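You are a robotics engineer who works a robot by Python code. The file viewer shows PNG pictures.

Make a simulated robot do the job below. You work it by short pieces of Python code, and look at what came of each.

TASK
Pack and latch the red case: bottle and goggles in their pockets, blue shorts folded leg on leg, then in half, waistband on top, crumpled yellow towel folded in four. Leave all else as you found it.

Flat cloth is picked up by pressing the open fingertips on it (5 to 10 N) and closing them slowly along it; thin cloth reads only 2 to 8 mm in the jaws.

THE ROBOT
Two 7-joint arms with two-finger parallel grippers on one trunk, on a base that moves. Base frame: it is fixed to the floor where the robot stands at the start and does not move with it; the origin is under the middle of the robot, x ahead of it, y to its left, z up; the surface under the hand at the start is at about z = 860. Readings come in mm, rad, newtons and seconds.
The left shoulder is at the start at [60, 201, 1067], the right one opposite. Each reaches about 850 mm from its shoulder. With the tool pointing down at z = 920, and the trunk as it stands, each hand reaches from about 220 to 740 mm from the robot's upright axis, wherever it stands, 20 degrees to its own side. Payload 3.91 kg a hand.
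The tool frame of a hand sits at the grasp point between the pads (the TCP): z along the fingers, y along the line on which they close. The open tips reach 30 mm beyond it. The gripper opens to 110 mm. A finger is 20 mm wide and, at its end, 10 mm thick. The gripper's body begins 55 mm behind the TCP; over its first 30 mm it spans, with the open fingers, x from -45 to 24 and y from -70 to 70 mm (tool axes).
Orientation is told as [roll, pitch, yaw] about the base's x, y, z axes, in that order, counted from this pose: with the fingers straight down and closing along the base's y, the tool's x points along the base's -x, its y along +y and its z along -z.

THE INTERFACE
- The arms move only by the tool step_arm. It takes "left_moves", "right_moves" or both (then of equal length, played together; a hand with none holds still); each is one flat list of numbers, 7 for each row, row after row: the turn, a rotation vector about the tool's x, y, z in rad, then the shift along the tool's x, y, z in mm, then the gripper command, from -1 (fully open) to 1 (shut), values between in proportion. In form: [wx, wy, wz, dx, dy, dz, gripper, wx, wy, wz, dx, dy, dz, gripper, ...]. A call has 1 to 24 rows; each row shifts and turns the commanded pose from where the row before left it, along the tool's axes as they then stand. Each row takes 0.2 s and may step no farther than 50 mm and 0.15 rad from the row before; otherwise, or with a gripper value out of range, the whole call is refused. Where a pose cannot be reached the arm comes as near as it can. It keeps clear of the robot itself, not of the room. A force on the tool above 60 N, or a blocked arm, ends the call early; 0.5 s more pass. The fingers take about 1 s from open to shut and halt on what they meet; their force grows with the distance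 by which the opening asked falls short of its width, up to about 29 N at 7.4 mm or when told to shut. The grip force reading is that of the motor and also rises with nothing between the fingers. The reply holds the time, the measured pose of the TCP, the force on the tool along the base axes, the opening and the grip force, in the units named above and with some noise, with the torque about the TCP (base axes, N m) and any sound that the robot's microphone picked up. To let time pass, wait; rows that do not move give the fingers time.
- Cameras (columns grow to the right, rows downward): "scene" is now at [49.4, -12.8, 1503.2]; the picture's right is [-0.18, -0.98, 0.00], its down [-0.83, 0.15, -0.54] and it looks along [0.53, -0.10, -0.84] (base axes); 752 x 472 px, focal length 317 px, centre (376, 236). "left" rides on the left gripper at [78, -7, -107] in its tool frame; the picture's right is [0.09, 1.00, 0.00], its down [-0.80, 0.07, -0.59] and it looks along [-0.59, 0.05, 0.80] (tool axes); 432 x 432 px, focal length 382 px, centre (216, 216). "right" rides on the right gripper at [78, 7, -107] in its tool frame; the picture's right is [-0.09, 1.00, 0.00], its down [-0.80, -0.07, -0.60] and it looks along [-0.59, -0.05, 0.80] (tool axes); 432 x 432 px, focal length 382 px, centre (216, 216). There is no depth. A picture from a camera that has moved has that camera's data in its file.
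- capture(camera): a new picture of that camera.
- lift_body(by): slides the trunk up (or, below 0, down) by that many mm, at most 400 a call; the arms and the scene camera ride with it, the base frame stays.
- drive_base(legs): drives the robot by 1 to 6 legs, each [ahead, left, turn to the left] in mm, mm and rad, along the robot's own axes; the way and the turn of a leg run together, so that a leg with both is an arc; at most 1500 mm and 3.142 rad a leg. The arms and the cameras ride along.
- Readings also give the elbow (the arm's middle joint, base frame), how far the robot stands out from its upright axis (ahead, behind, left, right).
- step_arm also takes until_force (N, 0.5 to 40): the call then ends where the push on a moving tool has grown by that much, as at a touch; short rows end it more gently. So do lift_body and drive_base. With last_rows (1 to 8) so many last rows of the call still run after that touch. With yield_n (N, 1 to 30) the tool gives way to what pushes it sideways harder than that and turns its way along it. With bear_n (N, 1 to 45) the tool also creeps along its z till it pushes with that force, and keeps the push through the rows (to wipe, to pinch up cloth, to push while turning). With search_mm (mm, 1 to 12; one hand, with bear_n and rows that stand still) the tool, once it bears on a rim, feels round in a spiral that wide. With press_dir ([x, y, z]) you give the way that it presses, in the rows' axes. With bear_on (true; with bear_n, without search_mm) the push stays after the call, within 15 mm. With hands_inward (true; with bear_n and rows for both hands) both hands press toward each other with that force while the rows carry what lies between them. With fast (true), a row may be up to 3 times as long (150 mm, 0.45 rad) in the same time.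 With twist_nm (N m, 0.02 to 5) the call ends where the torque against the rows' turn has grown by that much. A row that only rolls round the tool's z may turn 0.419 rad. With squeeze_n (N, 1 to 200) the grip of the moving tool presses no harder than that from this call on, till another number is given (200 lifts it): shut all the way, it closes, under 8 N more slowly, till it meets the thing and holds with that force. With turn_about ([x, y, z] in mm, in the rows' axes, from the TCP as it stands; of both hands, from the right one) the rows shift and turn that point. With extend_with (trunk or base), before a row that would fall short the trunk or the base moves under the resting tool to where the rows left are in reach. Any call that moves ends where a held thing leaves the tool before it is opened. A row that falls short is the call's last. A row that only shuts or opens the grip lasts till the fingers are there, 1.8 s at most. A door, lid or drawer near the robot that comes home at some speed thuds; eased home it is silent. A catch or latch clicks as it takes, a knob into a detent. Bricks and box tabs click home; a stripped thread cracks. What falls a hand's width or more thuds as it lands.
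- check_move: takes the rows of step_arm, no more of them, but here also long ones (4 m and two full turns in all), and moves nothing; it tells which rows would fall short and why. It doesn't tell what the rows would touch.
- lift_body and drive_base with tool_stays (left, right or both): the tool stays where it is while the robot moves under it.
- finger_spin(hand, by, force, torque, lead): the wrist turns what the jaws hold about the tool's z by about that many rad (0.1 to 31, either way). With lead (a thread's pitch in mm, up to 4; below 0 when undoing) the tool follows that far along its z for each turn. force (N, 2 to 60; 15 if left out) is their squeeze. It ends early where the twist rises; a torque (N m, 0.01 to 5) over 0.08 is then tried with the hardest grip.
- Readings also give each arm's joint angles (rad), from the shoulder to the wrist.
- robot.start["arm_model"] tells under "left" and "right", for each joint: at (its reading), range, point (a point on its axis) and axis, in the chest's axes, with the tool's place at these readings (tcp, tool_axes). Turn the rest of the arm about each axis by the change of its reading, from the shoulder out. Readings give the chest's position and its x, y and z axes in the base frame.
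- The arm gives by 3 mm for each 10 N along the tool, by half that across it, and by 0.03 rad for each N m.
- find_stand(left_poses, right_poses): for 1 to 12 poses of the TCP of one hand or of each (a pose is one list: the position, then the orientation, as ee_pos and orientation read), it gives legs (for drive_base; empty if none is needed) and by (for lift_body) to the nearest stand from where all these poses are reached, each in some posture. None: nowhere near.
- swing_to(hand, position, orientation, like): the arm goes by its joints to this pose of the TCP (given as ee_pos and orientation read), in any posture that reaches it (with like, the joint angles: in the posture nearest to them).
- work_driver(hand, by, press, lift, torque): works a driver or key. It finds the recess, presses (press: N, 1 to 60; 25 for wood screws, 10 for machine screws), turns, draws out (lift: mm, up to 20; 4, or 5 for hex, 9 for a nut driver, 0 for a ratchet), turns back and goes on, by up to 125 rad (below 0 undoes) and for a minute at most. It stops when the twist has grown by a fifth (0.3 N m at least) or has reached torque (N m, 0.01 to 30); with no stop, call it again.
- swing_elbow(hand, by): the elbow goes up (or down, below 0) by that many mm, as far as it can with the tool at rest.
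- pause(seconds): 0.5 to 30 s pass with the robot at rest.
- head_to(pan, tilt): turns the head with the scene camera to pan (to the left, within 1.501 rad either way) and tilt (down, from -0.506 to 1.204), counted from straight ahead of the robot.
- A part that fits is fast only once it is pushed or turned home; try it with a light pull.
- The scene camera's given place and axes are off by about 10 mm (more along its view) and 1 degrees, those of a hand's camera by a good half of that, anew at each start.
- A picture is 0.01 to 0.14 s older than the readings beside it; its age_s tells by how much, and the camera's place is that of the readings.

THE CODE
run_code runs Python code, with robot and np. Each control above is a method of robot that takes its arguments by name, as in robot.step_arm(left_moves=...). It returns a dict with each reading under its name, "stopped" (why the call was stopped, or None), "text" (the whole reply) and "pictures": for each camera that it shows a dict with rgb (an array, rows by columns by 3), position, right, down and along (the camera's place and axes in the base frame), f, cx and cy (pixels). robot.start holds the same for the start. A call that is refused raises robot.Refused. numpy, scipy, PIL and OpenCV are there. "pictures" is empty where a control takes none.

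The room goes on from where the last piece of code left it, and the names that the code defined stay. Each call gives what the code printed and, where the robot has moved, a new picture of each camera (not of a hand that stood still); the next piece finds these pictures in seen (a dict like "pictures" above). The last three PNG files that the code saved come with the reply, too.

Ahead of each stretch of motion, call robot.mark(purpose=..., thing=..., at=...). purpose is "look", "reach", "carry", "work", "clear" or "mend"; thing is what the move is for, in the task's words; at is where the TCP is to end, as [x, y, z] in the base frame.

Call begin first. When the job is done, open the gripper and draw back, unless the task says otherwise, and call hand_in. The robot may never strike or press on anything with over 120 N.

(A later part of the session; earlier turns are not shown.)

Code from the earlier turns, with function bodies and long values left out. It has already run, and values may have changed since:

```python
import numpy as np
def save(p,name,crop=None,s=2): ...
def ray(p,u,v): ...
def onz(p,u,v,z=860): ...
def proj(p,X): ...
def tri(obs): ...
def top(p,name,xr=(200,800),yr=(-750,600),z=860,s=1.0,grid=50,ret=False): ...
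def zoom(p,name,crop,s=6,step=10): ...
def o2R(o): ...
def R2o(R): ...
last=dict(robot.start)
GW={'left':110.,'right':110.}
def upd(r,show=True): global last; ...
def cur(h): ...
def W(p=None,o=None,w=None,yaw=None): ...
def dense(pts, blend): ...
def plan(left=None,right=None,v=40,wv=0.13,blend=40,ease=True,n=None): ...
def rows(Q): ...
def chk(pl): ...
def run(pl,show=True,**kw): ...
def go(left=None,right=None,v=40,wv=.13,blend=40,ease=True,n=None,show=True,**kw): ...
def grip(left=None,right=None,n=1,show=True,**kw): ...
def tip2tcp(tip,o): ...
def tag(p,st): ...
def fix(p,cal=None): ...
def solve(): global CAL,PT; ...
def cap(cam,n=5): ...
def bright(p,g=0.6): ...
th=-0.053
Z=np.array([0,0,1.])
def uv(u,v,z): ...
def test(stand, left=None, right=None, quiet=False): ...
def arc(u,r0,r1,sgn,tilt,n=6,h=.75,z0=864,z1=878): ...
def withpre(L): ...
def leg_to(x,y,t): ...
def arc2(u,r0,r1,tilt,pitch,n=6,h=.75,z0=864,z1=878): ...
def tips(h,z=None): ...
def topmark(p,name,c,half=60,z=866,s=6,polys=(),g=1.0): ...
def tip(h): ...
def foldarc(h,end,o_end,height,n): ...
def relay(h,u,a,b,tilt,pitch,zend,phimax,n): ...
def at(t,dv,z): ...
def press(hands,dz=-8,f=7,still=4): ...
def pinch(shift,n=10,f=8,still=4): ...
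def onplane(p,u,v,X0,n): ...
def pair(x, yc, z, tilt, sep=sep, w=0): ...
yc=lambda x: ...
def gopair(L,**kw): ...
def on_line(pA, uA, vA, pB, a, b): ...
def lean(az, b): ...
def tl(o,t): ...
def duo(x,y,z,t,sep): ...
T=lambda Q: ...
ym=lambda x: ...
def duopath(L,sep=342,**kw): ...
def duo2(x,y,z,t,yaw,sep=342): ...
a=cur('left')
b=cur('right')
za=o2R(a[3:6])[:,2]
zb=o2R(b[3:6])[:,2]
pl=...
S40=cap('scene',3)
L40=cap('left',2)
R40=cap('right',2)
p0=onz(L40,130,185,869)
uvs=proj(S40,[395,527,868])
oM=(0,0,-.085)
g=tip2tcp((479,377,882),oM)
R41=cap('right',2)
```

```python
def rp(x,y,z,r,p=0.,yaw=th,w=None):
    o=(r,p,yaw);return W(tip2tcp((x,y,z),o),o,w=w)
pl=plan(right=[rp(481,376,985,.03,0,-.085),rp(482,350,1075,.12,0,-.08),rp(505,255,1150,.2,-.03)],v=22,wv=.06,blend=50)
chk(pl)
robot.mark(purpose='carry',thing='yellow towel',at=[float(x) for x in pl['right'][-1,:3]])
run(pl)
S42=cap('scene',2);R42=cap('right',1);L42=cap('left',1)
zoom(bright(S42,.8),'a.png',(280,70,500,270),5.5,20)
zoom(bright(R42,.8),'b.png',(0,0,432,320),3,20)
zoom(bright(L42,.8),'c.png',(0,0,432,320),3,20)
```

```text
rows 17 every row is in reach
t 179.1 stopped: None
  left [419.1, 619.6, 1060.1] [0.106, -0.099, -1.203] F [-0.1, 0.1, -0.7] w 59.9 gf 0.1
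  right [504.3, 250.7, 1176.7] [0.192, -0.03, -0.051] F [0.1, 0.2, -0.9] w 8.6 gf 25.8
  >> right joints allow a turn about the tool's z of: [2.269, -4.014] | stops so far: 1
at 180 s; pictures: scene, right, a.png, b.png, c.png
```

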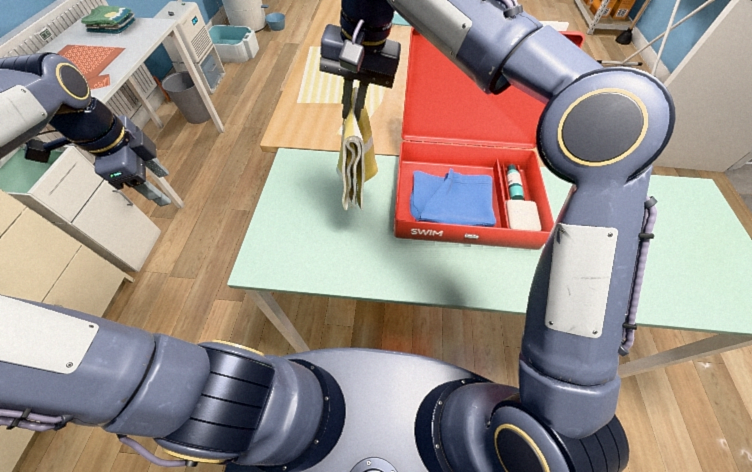

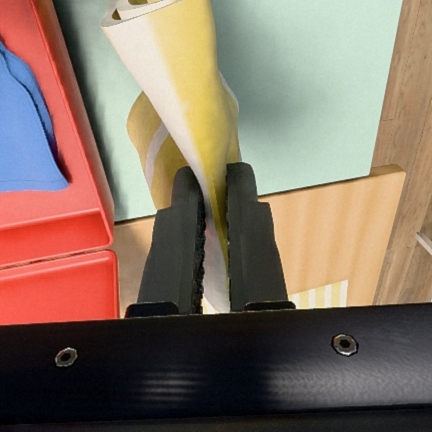

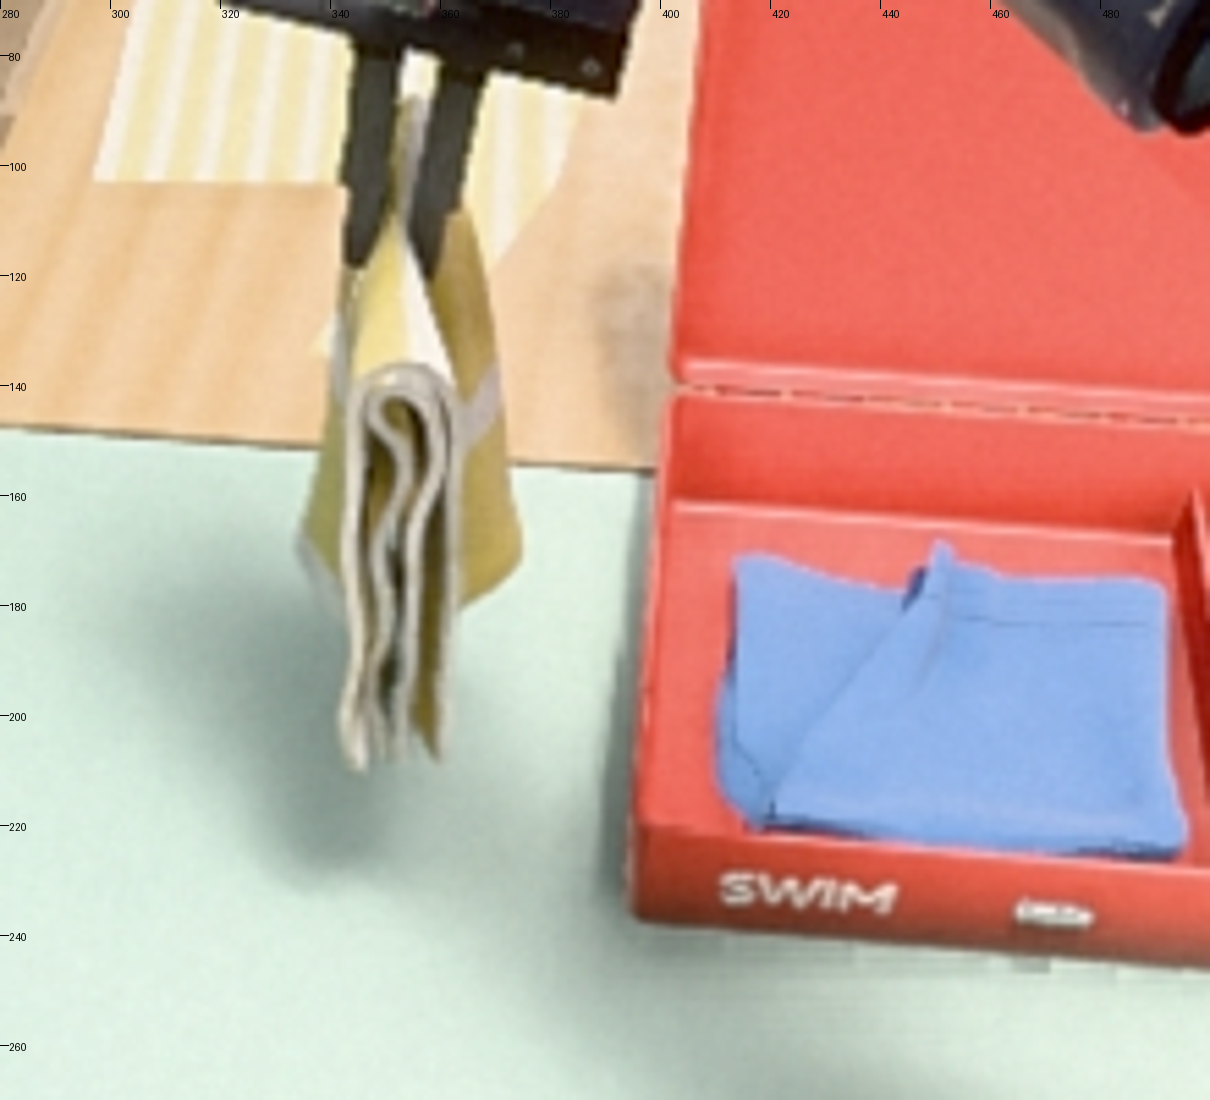

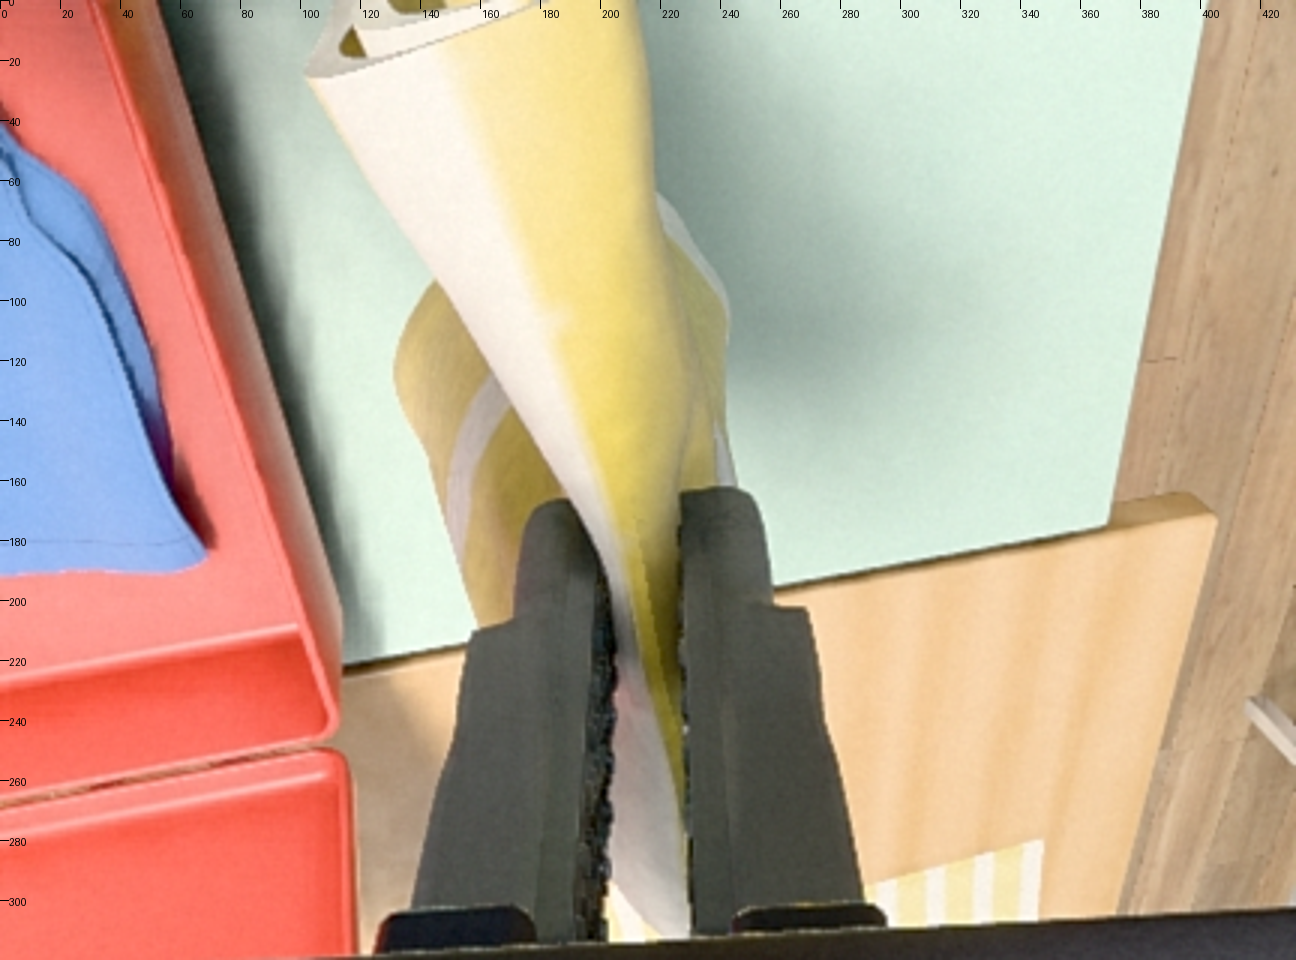

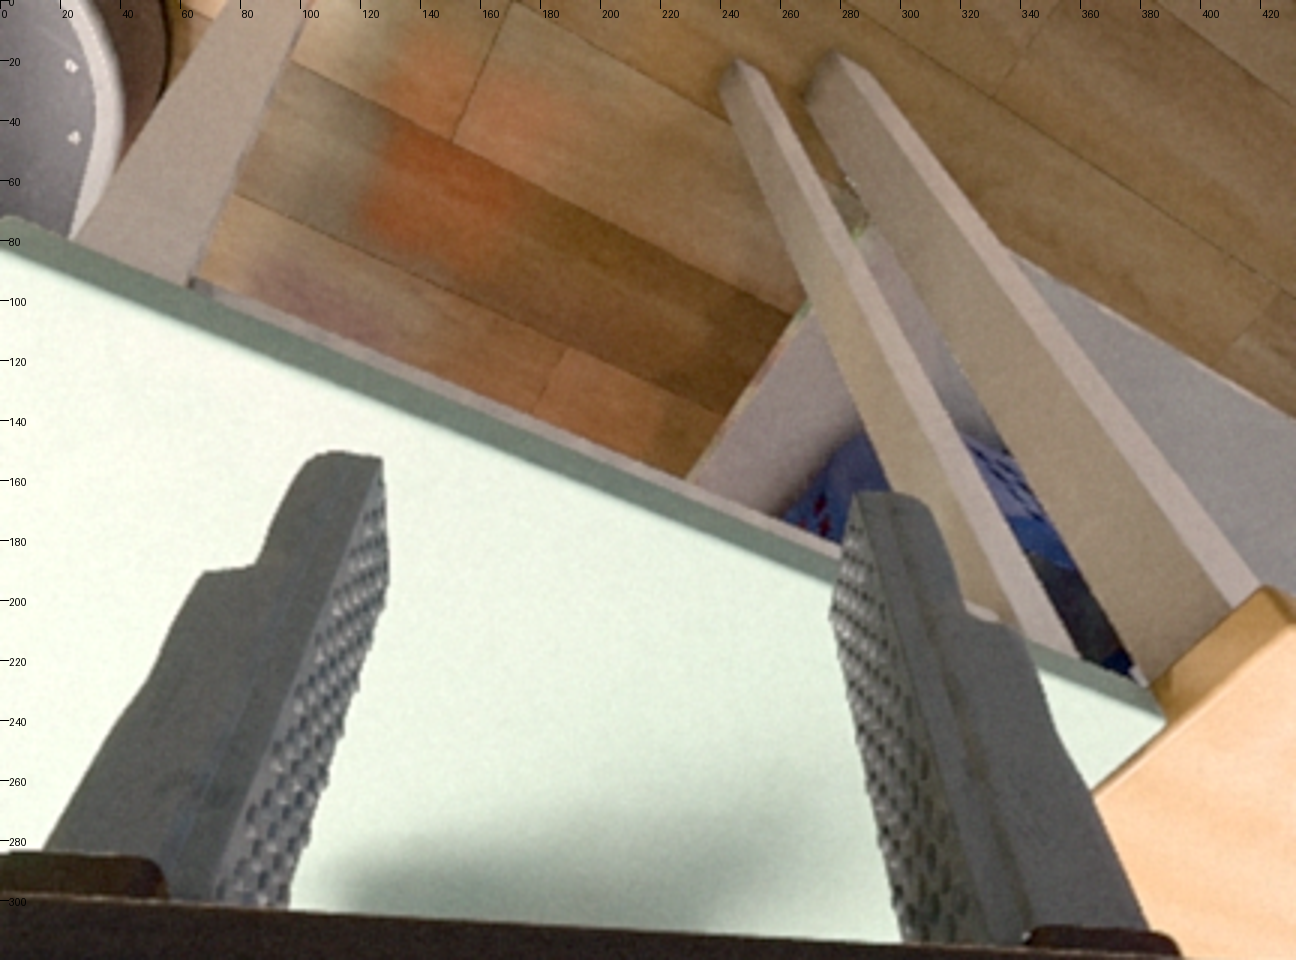

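```python
xt=lambda y: 546+(y-30)*0.053
pl=plan(right=[rp(xt(150),150,1150,.15),rp(xt(105),105,1128,.12),rp(xt(108),108,1092,.12),rp(xt(135),135,1066,.15),rp(xt(137),137,1054,.15)],v=20,wv=.06,blend=25)
chk(pl)
robot.mark(purpose='carry',thing='yellow towel',at=[float(x) for x in pl['right'][-1,:3]])
run(pl)
S43=cap('scene',2);R43=cap('right',2)
zoom(bright(S43,.8),'a.png',(360,90,540,250),6.5,20)
zoom(bright(R43,.7),'b.png',(0,0,432,320),3,20)
```

```text
rows 14 every row is in reach
t 184.7 stopped: None
  left [419.0, 619.4, 1060.2] [0.106, -0.099, -1.203] F [0.1, 0.1, -0.4] w 59.9 gf 0.0
  right [551.8, 132.5, 1082.5] [0.147, -0.002, -0.054] F [0.2, -0.2, -1.0] w 8.6 gf 25.7
  >> right joints allow a turn about the tool's z of: [2.618, -3.84] | stops so far: 1
at 185 s; pictures: scene, right, a.png, b.png
```

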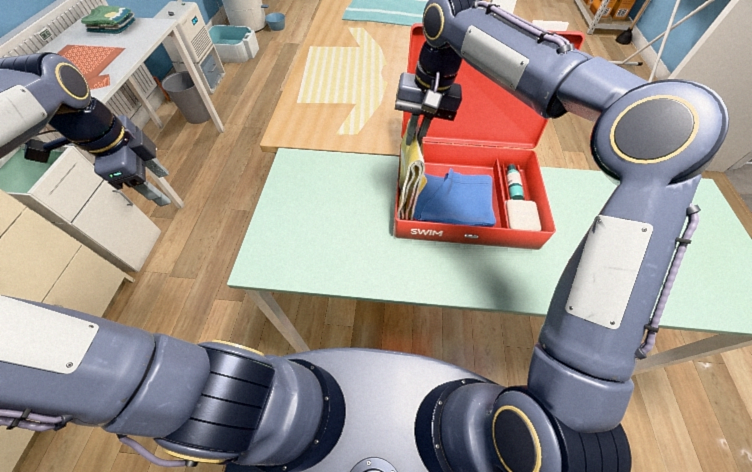

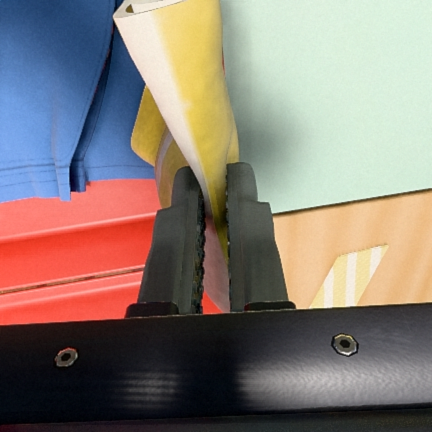

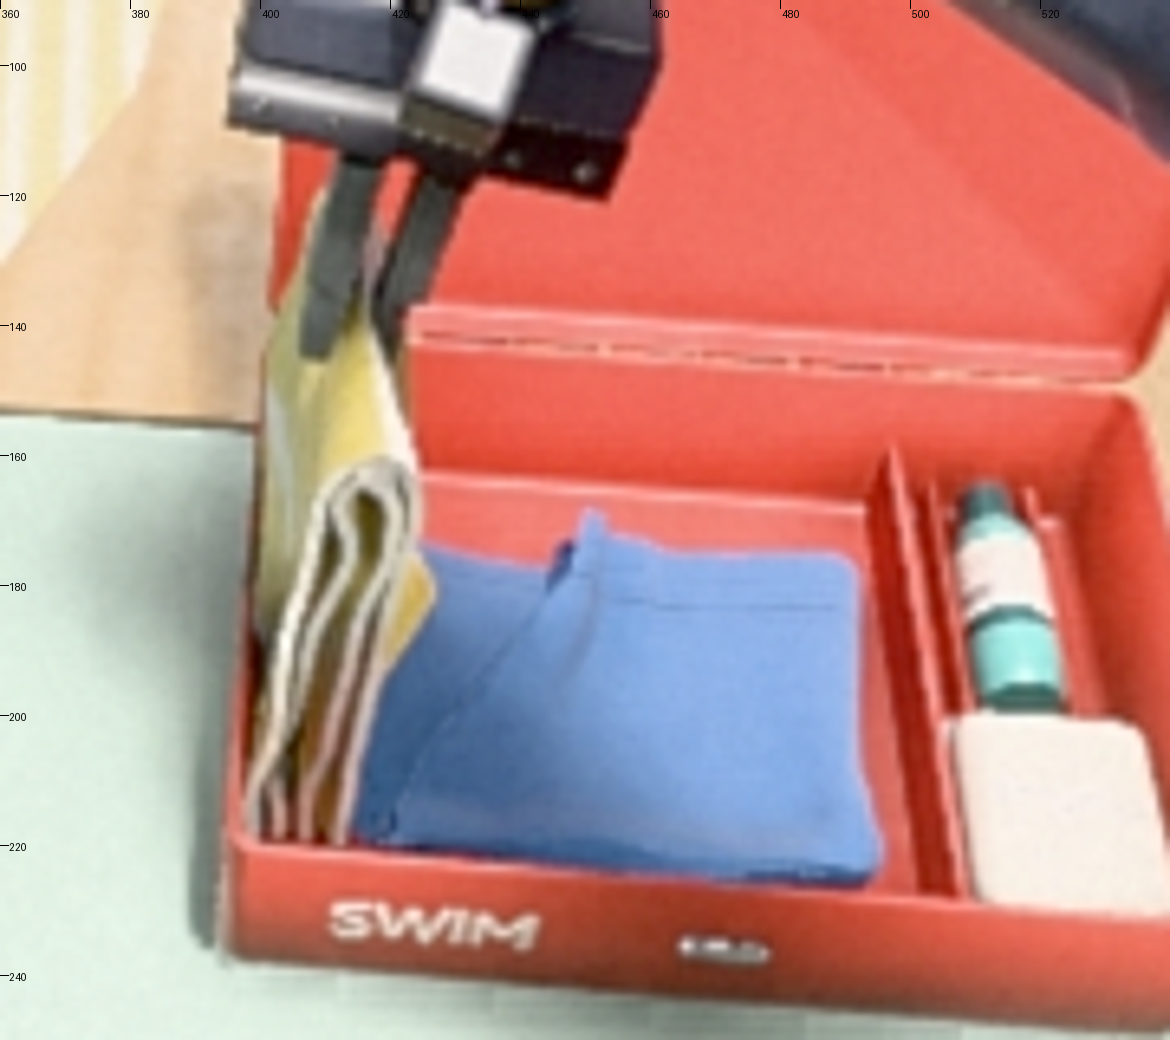

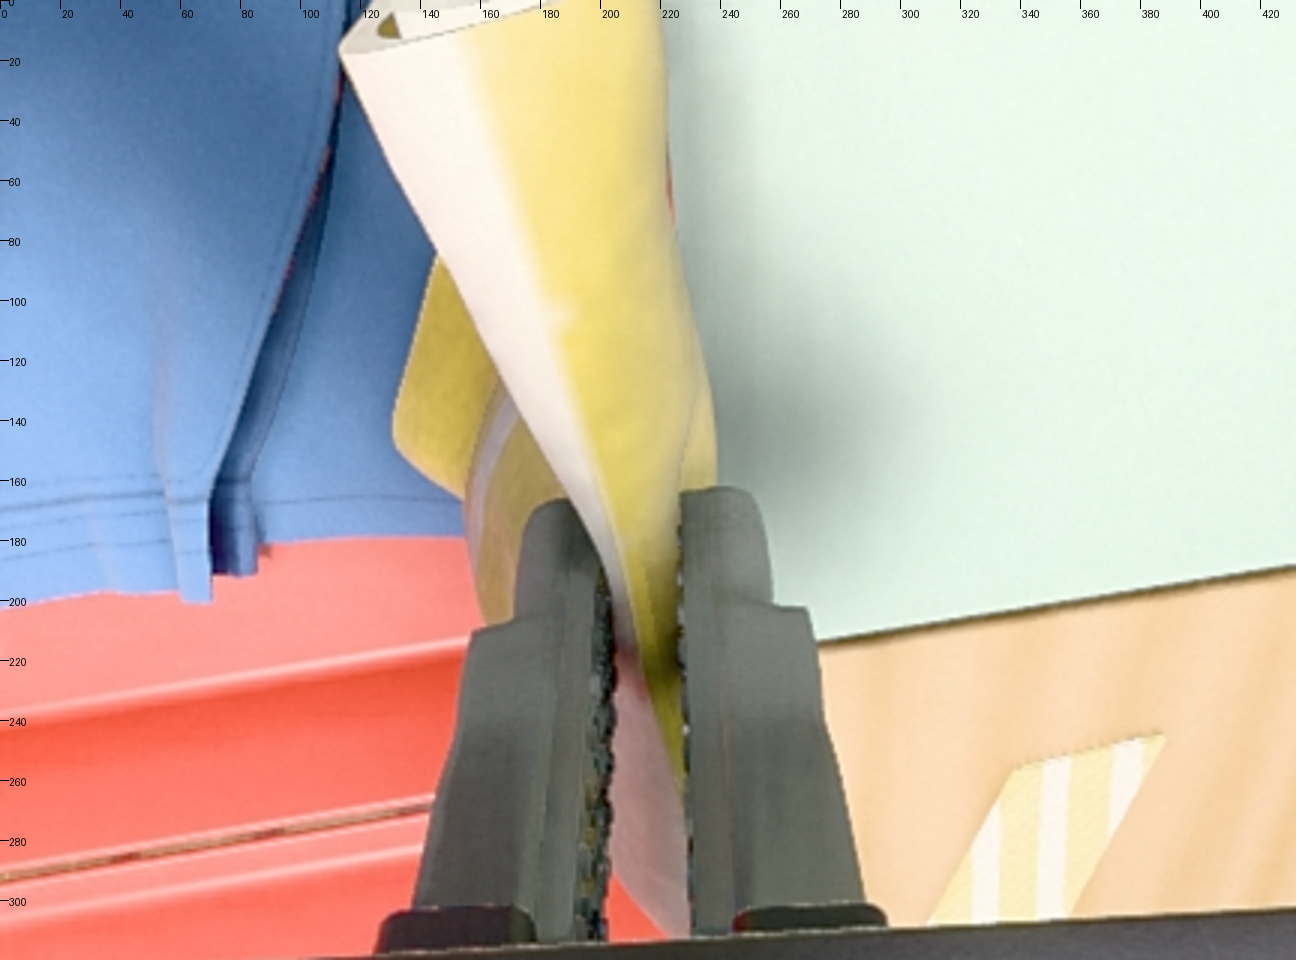

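```python
print(tri([(S43,427,181),(R43,131,145)]),tri([(S43,450.5,169),(R43,65,200)]),tri([(S43,446.5,173.5),(R43,84,191)]))
pl=plan(right=[rp(xt(134),134,1044,.15),rp(xt(100),100,1040,.2),rp(xt(55),55,1024,.3),rp(xt(5),5,985,.42),rp(xt(-25),-25,945,.52),rp(xt(-35),-35,926,.58)],v=14,wv=.06,blend=15)
chk(pl)
```

```text
(array([599.142,  82.14 , 894.013]), [array([ 0., -0.]), array([ 0. , -0.1])]) (array([625.372,  22.571, 914.525]), [array([ 0.5, -0.3]), array([ 1.5, -1.1])]) (array([639.13 ,  27.3  , 882.647]), [array([-0.2,  0. ]), array([-0.5,  0.2])])
rows 19 every row is in reach
at 185 s; pictures: scene
```

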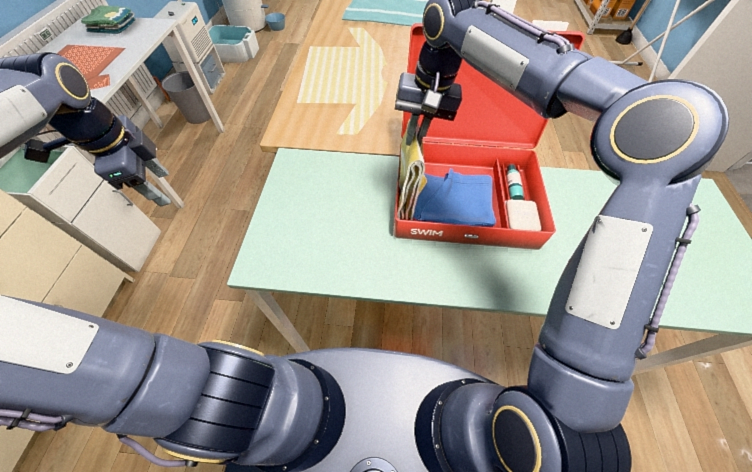

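```python
xt=lambda y: 542+(y-30)*0.053
pl=plan(right=[rp(xt(132),132,1046,.45),rp(xt(120),120,1036,.47),rp(xt(85),85,1030,.48),rp(xt(45),45,1014,.5)],v=12,wv=.07,blend=10)
chk(pl)
robot.mark(purpose='carry',thing='yellow towel',at=[float(x) for x in pl['right'][-1,:3]])
run(pl)
S44=cap('scene',2);R44=cap('right',2)
zoom(bright(S44,.8),'a.png',(360,110,540,250),6.5,20)
zoom(bright(R44,.7),'b.png',(0,0,432,320),3,20)
```

```text
rows 14 every row is in reach
t 188.1 stopped: None
  left [419.0, 618.9, 1060.4] [0.106, -0.099, -1.203] F [-0.1, 0.3, -0.4] w 59.9 gf 0.1
  right [542.3, 29.9, 1040.0] [0.503, 0.002, -0.054] F [0.2, 0.2, -1.1] w 8.6 gf 25.7
  >> right joints allow a turn about the tool's z of: [3.142, -3.665] | stops so far: 1
at 188 s; pictures: scene, right, a.png, b.png
```

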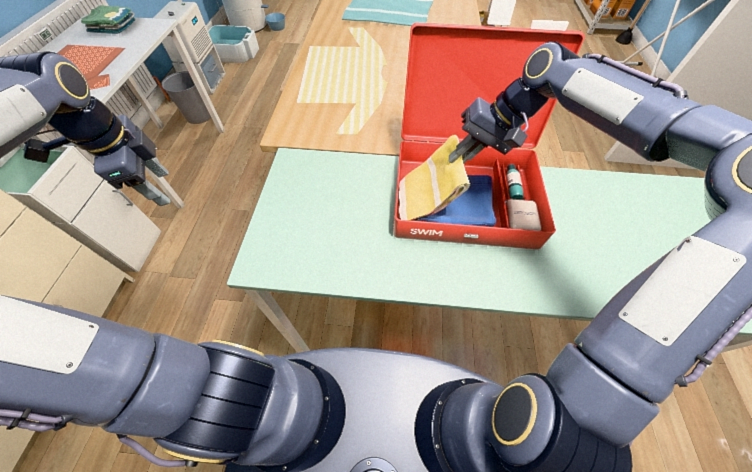

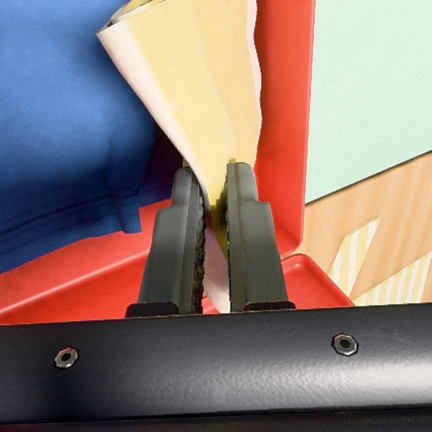

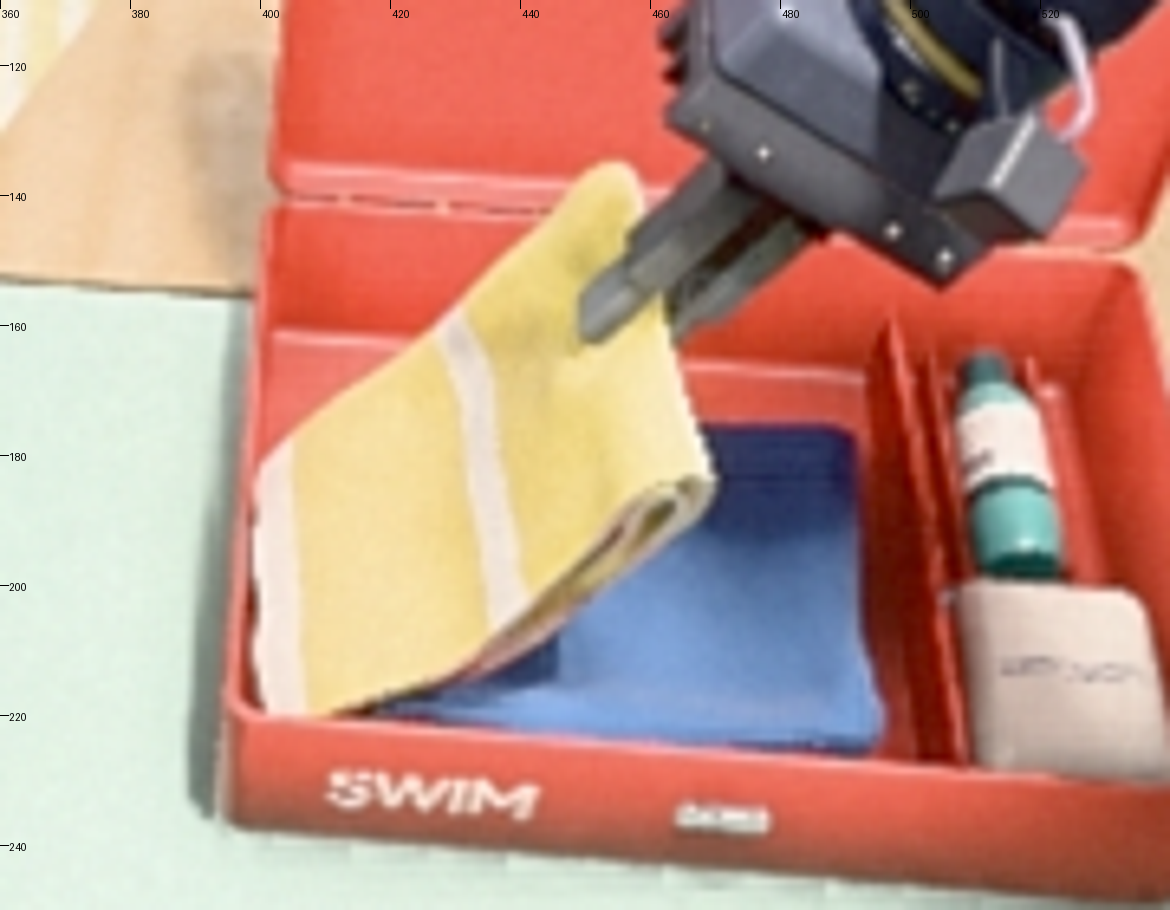

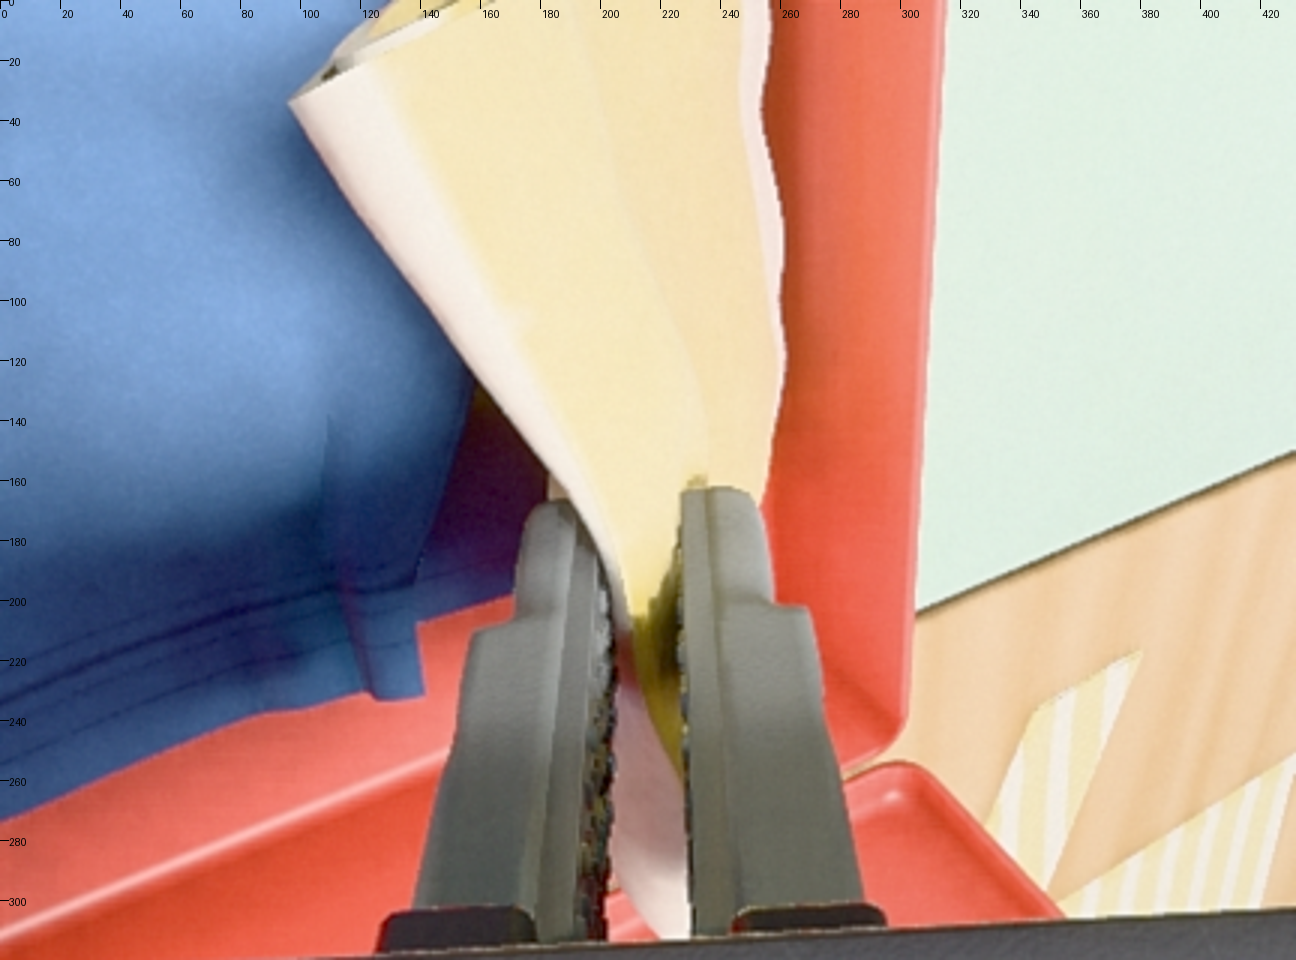

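```python
pl=plan(right=[rp(xt(5),5,982,.55),rp(xt(-22),-22,945,.6),rp(xt(-32),-32,919,.62)],v=13,wv=.07,blend=15)
chk(pl)
robot.mark(purpose='carry',thing='yellow towel',at=[float(x) for x in pl['right'][-1,:3]])
run(pl)
S45=cap('scene',2);R45=cap('right',2)
zoom(bright(S45,.8),'a.png',(380,130,560,250),6.5,20)
zoom(bright(R45,.7),'b.png',(0,0,432,320),3,20)
```

```text
rows 12 every row is in reach
t 191.2 stopped: None
  left [418.9, 618.7, 1060.5] [0.108, -0.098, -1.203] F [0.1, 0.3, -0.4] w 59.9 gf 0.0
  right [537.9, -49.2, 943.8] [0.618, 0.0, -0.052] F [0.3, 0.4, -0.6] w 8.6 gf 26.1
  >> right joints allow a turn about the tool's z of: [3.491, -3.491] | stops so far: 1
at 191 s; pictures: scene, right, a.png, b.png
```

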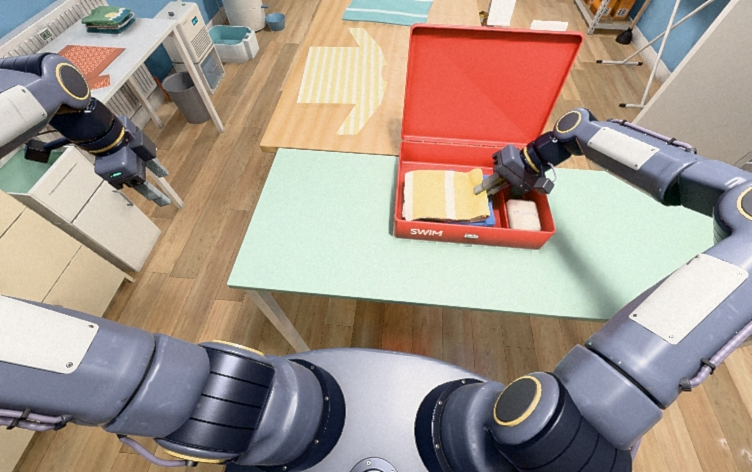

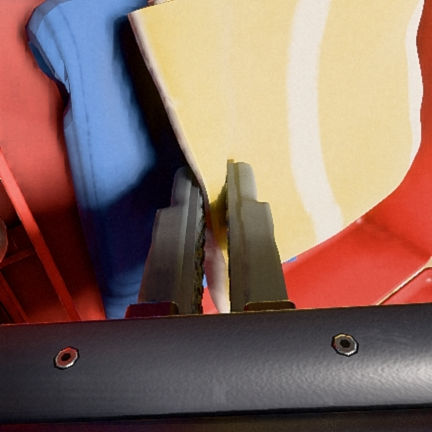

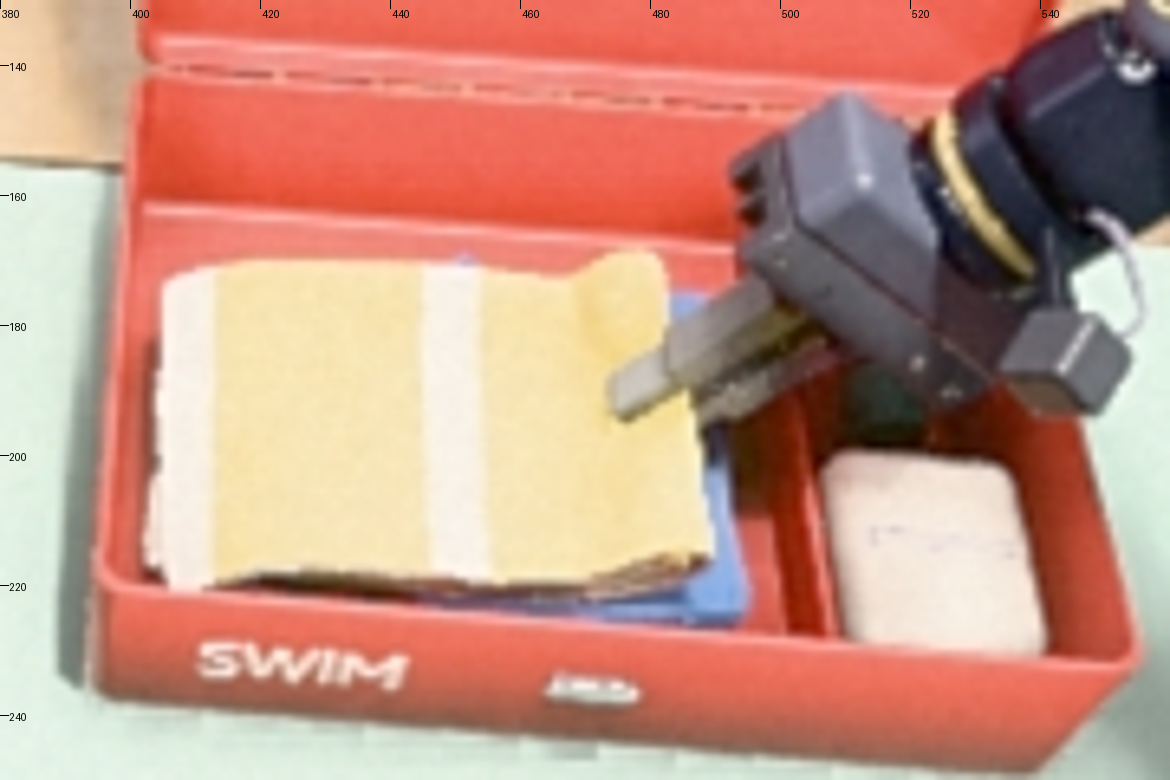

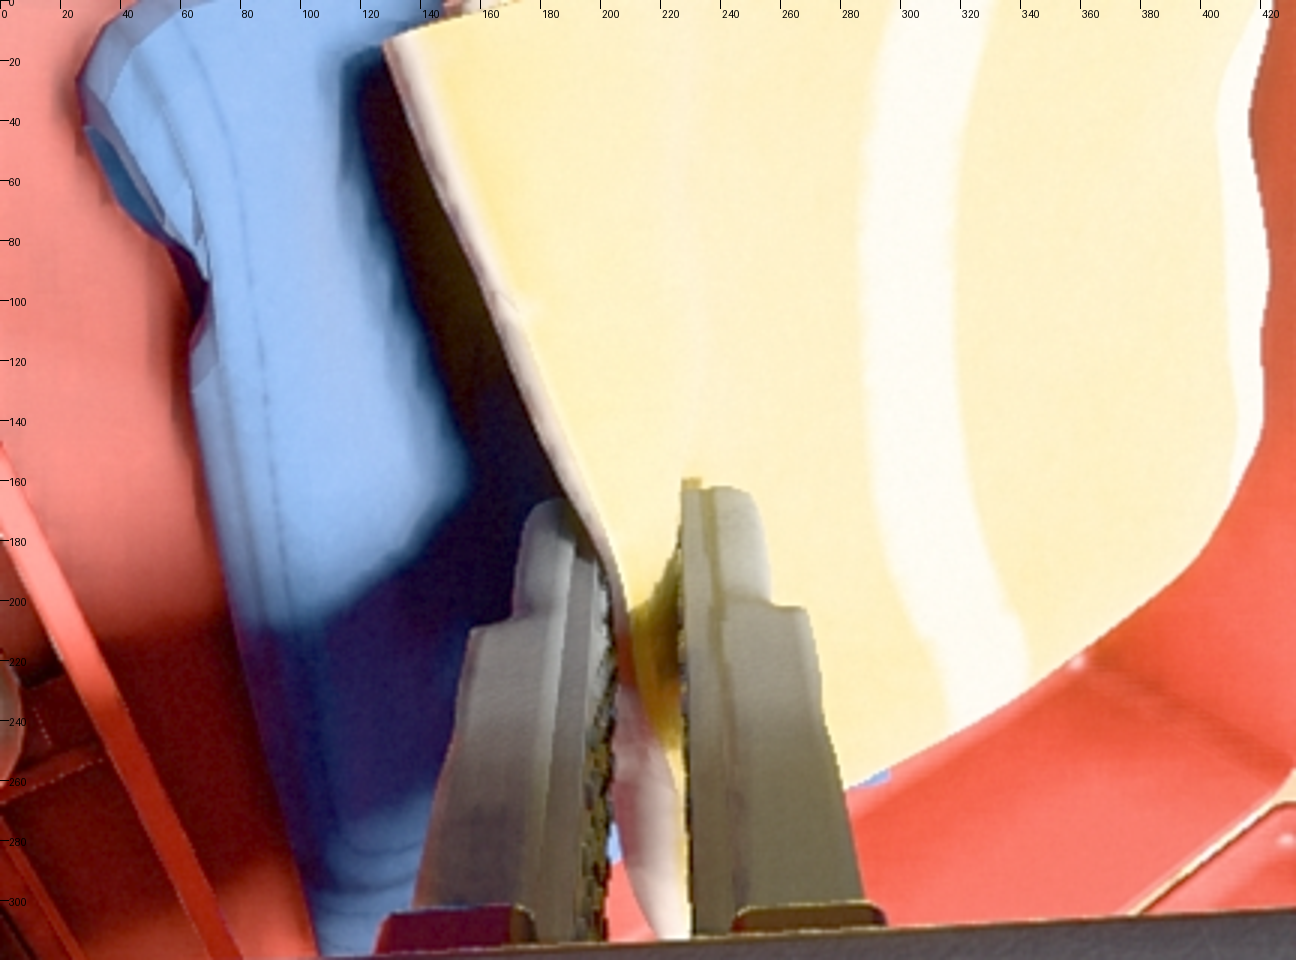

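```python
print(cur('right')); print(cur('left'))
print({k:(v if k not in('pictures','text') else None) for k,v in last.items()})
import inspect
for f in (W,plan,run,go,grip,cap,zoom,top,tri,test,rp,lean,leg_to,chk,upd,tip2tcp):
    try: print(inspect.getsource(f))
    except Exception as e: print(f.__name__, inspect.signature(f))
p=cap('scene',4)
from PIL import Image
Image.fromarray(p['rgb'].astype(np.uint8)).resize((1504,944),Image.LANCZOS).save('s.png')
```

```text
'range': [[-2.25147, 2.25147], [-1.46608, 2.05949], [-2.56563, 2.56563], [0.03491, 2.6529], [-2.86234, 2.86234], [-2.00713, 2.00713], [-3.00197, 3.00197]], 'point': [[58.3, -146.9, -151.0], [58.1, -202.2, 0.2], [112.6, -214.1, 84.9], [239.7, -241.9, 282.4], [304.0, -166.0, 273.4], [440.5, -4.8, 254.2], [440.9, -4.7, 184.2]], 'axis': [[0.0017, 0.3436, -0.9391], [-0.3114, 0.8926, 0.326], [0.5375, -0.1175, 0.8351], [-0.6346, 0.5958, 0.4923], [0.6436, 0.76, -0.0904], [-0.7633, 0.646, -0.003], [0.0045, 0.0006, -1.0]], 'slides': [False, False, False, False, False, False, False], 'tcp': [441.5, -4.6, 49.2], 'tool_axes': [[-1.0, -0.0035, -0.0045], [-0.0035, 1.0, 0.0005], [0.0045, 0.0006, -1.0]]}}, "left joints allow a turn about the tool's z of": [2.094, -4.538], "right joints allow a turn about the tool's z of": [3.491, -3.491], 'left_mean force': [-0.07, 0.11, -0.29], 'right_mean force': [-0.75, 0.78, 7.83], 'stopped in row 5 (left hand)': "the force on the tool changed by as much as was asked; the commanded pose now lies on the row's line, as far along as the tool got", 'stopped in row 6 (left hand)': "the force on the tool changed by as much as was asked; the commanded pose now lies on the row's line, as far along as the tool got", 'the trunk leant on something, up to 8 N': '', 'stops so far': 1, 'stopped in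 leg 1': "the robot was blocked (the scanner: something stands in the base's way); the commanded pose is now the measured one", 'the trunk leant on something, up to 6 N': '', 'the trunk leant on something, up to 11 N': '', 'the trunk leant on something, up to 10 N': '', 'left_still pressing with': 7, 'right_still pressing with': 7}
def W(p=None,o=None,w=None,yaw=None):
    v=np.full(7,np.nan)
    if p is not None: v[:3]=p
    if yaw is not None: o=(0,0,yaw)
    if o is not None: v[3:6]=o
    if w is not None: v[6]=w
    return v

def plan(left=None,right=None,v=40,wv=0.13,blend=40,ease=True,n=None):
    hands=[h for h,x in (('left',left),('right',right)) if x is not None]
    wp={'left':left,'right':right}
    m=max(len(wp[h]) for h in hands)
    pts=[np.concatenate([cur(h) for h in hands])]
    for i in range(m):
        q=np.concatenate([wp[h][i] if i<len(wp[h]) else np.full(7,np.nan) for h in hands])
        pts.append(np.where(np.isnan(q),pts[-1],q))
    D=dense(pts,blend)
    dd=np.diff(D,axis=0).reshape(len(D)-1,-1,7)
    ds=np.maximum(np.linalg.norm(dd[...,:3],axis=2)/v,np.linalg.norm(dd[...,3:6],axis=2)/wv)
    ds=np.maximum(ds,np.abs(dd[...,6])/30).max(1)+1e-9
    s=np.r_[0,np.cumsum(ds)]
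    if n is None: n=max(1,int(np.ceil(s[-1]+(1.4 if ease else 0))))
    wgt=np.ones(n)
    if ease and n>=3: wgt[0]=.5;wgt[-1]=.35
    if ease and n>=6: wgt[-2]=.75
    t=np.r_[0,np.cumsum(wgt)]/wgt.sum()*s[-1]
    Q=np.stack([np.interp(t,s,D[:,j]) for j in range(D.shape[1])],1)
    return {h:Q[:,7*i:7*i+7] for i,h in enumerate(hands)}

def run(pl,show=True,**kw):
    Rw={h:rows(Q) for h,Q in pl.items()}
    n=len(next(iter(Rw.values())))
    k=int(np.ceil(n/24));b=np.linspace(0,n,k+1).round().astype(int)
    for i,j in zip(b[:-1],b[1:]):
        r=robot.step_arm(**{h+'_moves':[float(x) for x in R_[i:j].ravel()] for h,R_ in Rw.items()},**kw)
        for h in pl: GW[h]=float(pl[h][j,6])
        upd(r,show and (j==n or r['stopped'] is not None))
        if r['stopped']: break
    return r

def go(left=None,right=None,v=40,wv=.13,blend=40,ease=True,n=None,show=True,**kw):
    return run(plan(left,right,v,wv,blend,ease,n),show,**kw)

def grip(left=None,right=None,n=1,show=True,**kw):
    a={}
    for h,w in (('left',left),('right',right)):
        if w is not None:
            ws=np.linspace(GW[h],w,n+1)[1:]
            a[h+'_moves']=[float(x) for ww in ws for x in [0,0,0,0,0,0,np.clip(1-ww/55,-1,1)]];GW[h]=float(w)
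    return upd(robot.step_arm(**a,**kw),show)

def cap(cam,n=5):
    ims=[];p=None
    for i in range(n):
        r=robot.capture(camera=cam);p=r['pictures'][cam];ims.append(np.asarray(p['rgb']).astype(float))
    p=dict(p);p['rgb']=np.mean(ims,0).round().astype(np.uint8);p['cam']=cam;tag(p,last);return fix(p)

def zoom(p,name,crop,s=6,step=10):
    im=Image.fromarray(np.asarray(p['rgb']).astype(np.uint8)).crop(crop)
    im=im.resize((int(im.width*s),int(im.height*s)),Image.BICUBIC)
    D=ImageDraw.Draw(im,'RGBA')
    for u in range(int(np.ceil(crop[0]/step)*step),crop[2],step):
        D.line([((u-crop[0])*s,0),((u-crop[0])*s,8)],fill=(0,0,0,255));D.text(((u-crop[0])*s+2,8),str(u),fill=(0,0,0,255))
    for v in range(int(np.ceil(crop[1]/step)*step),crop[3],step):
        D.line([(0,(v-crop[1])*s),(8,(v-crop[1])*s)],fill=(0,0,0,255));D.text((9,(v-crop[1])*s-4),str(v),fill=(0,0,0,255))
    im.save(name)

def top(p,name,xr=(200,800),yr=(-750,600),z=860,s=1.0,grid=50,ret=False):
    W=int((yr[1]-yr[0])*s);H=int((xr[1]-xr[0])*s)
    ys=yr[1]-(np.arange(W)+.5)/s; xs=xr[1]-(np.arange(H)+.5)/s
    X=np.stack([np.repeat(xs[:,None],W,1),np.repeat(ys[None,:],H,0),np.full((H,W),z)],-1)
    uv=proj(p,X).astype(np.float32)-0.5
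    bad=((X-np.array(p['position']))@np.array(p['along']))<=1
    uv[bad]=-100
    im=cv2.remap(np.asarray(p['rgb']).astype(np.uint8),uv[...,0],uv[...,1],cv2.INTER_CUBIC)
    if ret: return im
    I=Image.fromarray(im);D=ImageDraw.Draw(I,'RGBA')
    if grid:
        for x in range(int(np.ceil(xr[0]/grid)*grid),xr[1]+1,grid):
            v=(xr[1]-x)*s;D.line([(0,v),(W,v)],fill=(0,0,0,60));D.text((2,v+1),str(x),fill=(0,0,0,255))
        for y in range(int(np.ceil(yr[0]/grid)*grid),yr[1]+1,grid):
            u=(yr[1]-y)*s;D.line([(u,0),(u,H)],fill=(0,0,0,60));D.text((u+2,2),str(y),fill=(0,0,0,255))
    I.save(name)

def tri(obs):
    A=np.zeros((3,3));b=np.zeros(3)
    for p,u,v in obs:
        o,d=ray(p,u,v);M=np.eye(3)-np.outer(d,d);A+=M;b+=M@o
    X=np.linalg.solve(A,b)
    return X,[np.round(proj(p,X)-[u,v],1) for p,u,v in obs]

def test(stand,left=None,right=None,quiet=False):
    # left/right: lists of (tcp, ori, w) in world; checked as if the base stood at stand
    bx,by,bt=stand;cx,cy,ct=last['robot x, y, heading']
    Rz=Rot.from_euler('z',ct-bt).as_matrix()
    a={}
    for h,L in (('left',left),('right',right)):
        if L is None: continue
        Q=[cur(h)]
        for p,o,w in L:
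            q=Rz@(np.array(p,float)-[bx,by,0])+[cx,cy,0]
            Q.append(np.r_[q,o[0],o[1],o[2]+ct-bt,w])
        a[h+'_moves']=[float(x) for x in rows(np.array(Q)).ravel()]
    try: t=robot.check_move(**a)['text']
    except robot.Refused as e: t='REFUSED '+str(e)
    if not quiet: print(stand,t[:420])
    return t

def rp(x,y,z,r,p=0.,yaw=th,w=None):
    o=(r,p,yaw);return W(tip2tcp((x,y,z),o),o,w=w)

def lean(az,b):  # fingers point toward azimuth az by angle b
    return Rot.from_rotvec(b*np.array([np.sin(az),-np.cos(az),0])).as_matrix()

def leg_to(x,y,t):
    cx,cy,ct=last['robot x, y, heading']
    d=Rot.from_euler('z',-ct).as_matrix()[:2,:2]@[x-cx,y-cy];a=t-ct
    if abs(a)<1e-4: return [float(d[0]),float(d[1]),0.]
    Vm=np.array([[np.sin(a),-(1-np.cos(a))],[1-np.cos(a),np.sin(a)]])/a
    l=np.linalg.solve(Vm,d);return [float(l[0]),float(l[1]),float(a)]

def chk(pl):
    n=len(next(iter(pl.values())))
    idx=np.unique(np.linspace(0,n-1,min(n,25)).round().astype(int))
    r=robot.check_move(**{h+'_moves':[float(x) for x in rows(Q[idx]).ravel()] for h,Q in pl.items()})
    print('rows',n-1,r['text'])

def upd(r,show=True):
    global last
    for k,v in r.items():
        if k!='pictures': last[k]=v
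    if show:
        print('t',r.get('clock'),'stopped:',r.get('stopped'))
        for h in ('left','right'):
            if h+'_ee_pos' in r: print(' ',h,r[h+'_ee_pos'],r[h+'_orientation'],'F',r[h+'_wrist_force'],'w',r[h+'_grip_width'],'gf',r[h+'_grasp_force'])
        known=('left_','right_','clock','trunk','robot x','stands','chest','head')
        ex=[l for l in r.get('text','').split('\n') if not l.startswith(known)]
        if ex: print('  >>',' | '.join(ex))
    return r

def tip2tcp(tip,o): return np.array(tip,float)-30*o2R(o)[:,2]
at 191 s; pictures: s.png
```

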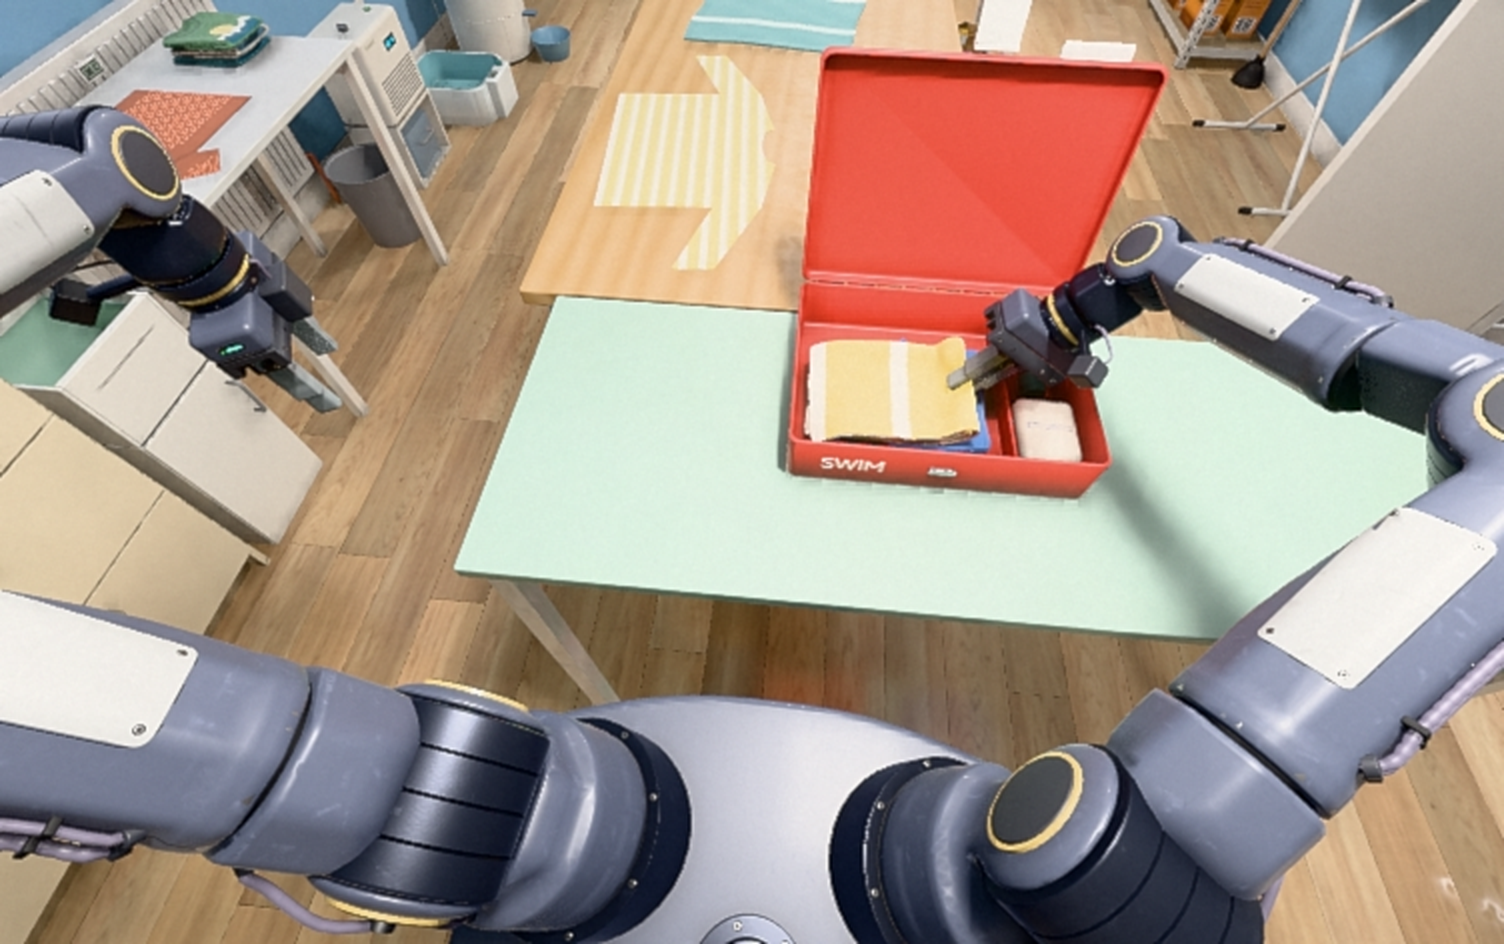

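```python
print(cur('right'), cur('left'), GW)
print(last['right_wrist_force'], last['robot x, y, heading'], [k for k in last if 'trunk' in k or 'chest' in k])
zoom(p,'z.png',(380,130,580,260),7)
q=cap('right',4); Image.fromarray(q['rgb']).resize((864,864),Image.LANCZOS).save('r.png')
```

```text
[537.9   -49.2   943.8     0.618   0.     -0.052   0.   ] [ 418.9    618.7   1060.5      0.108   -0.098   -1.203   60.   ] {'left': 60.0, 'right': 0.0}
[0.3, 0.4, -0.6] [-5.1, 182.9, -0.058] ['trunk travel left (down, up)', 'chest position', 'chest axes', 'the trunk leant on something, up to 8 N', 'the trunk leant on something, up to 6 N', 'the trunk leant on something, up to 11 N', 'the trunk leant on something, up to 10 N']
at 191 s; pictures: z.png, r.png
```

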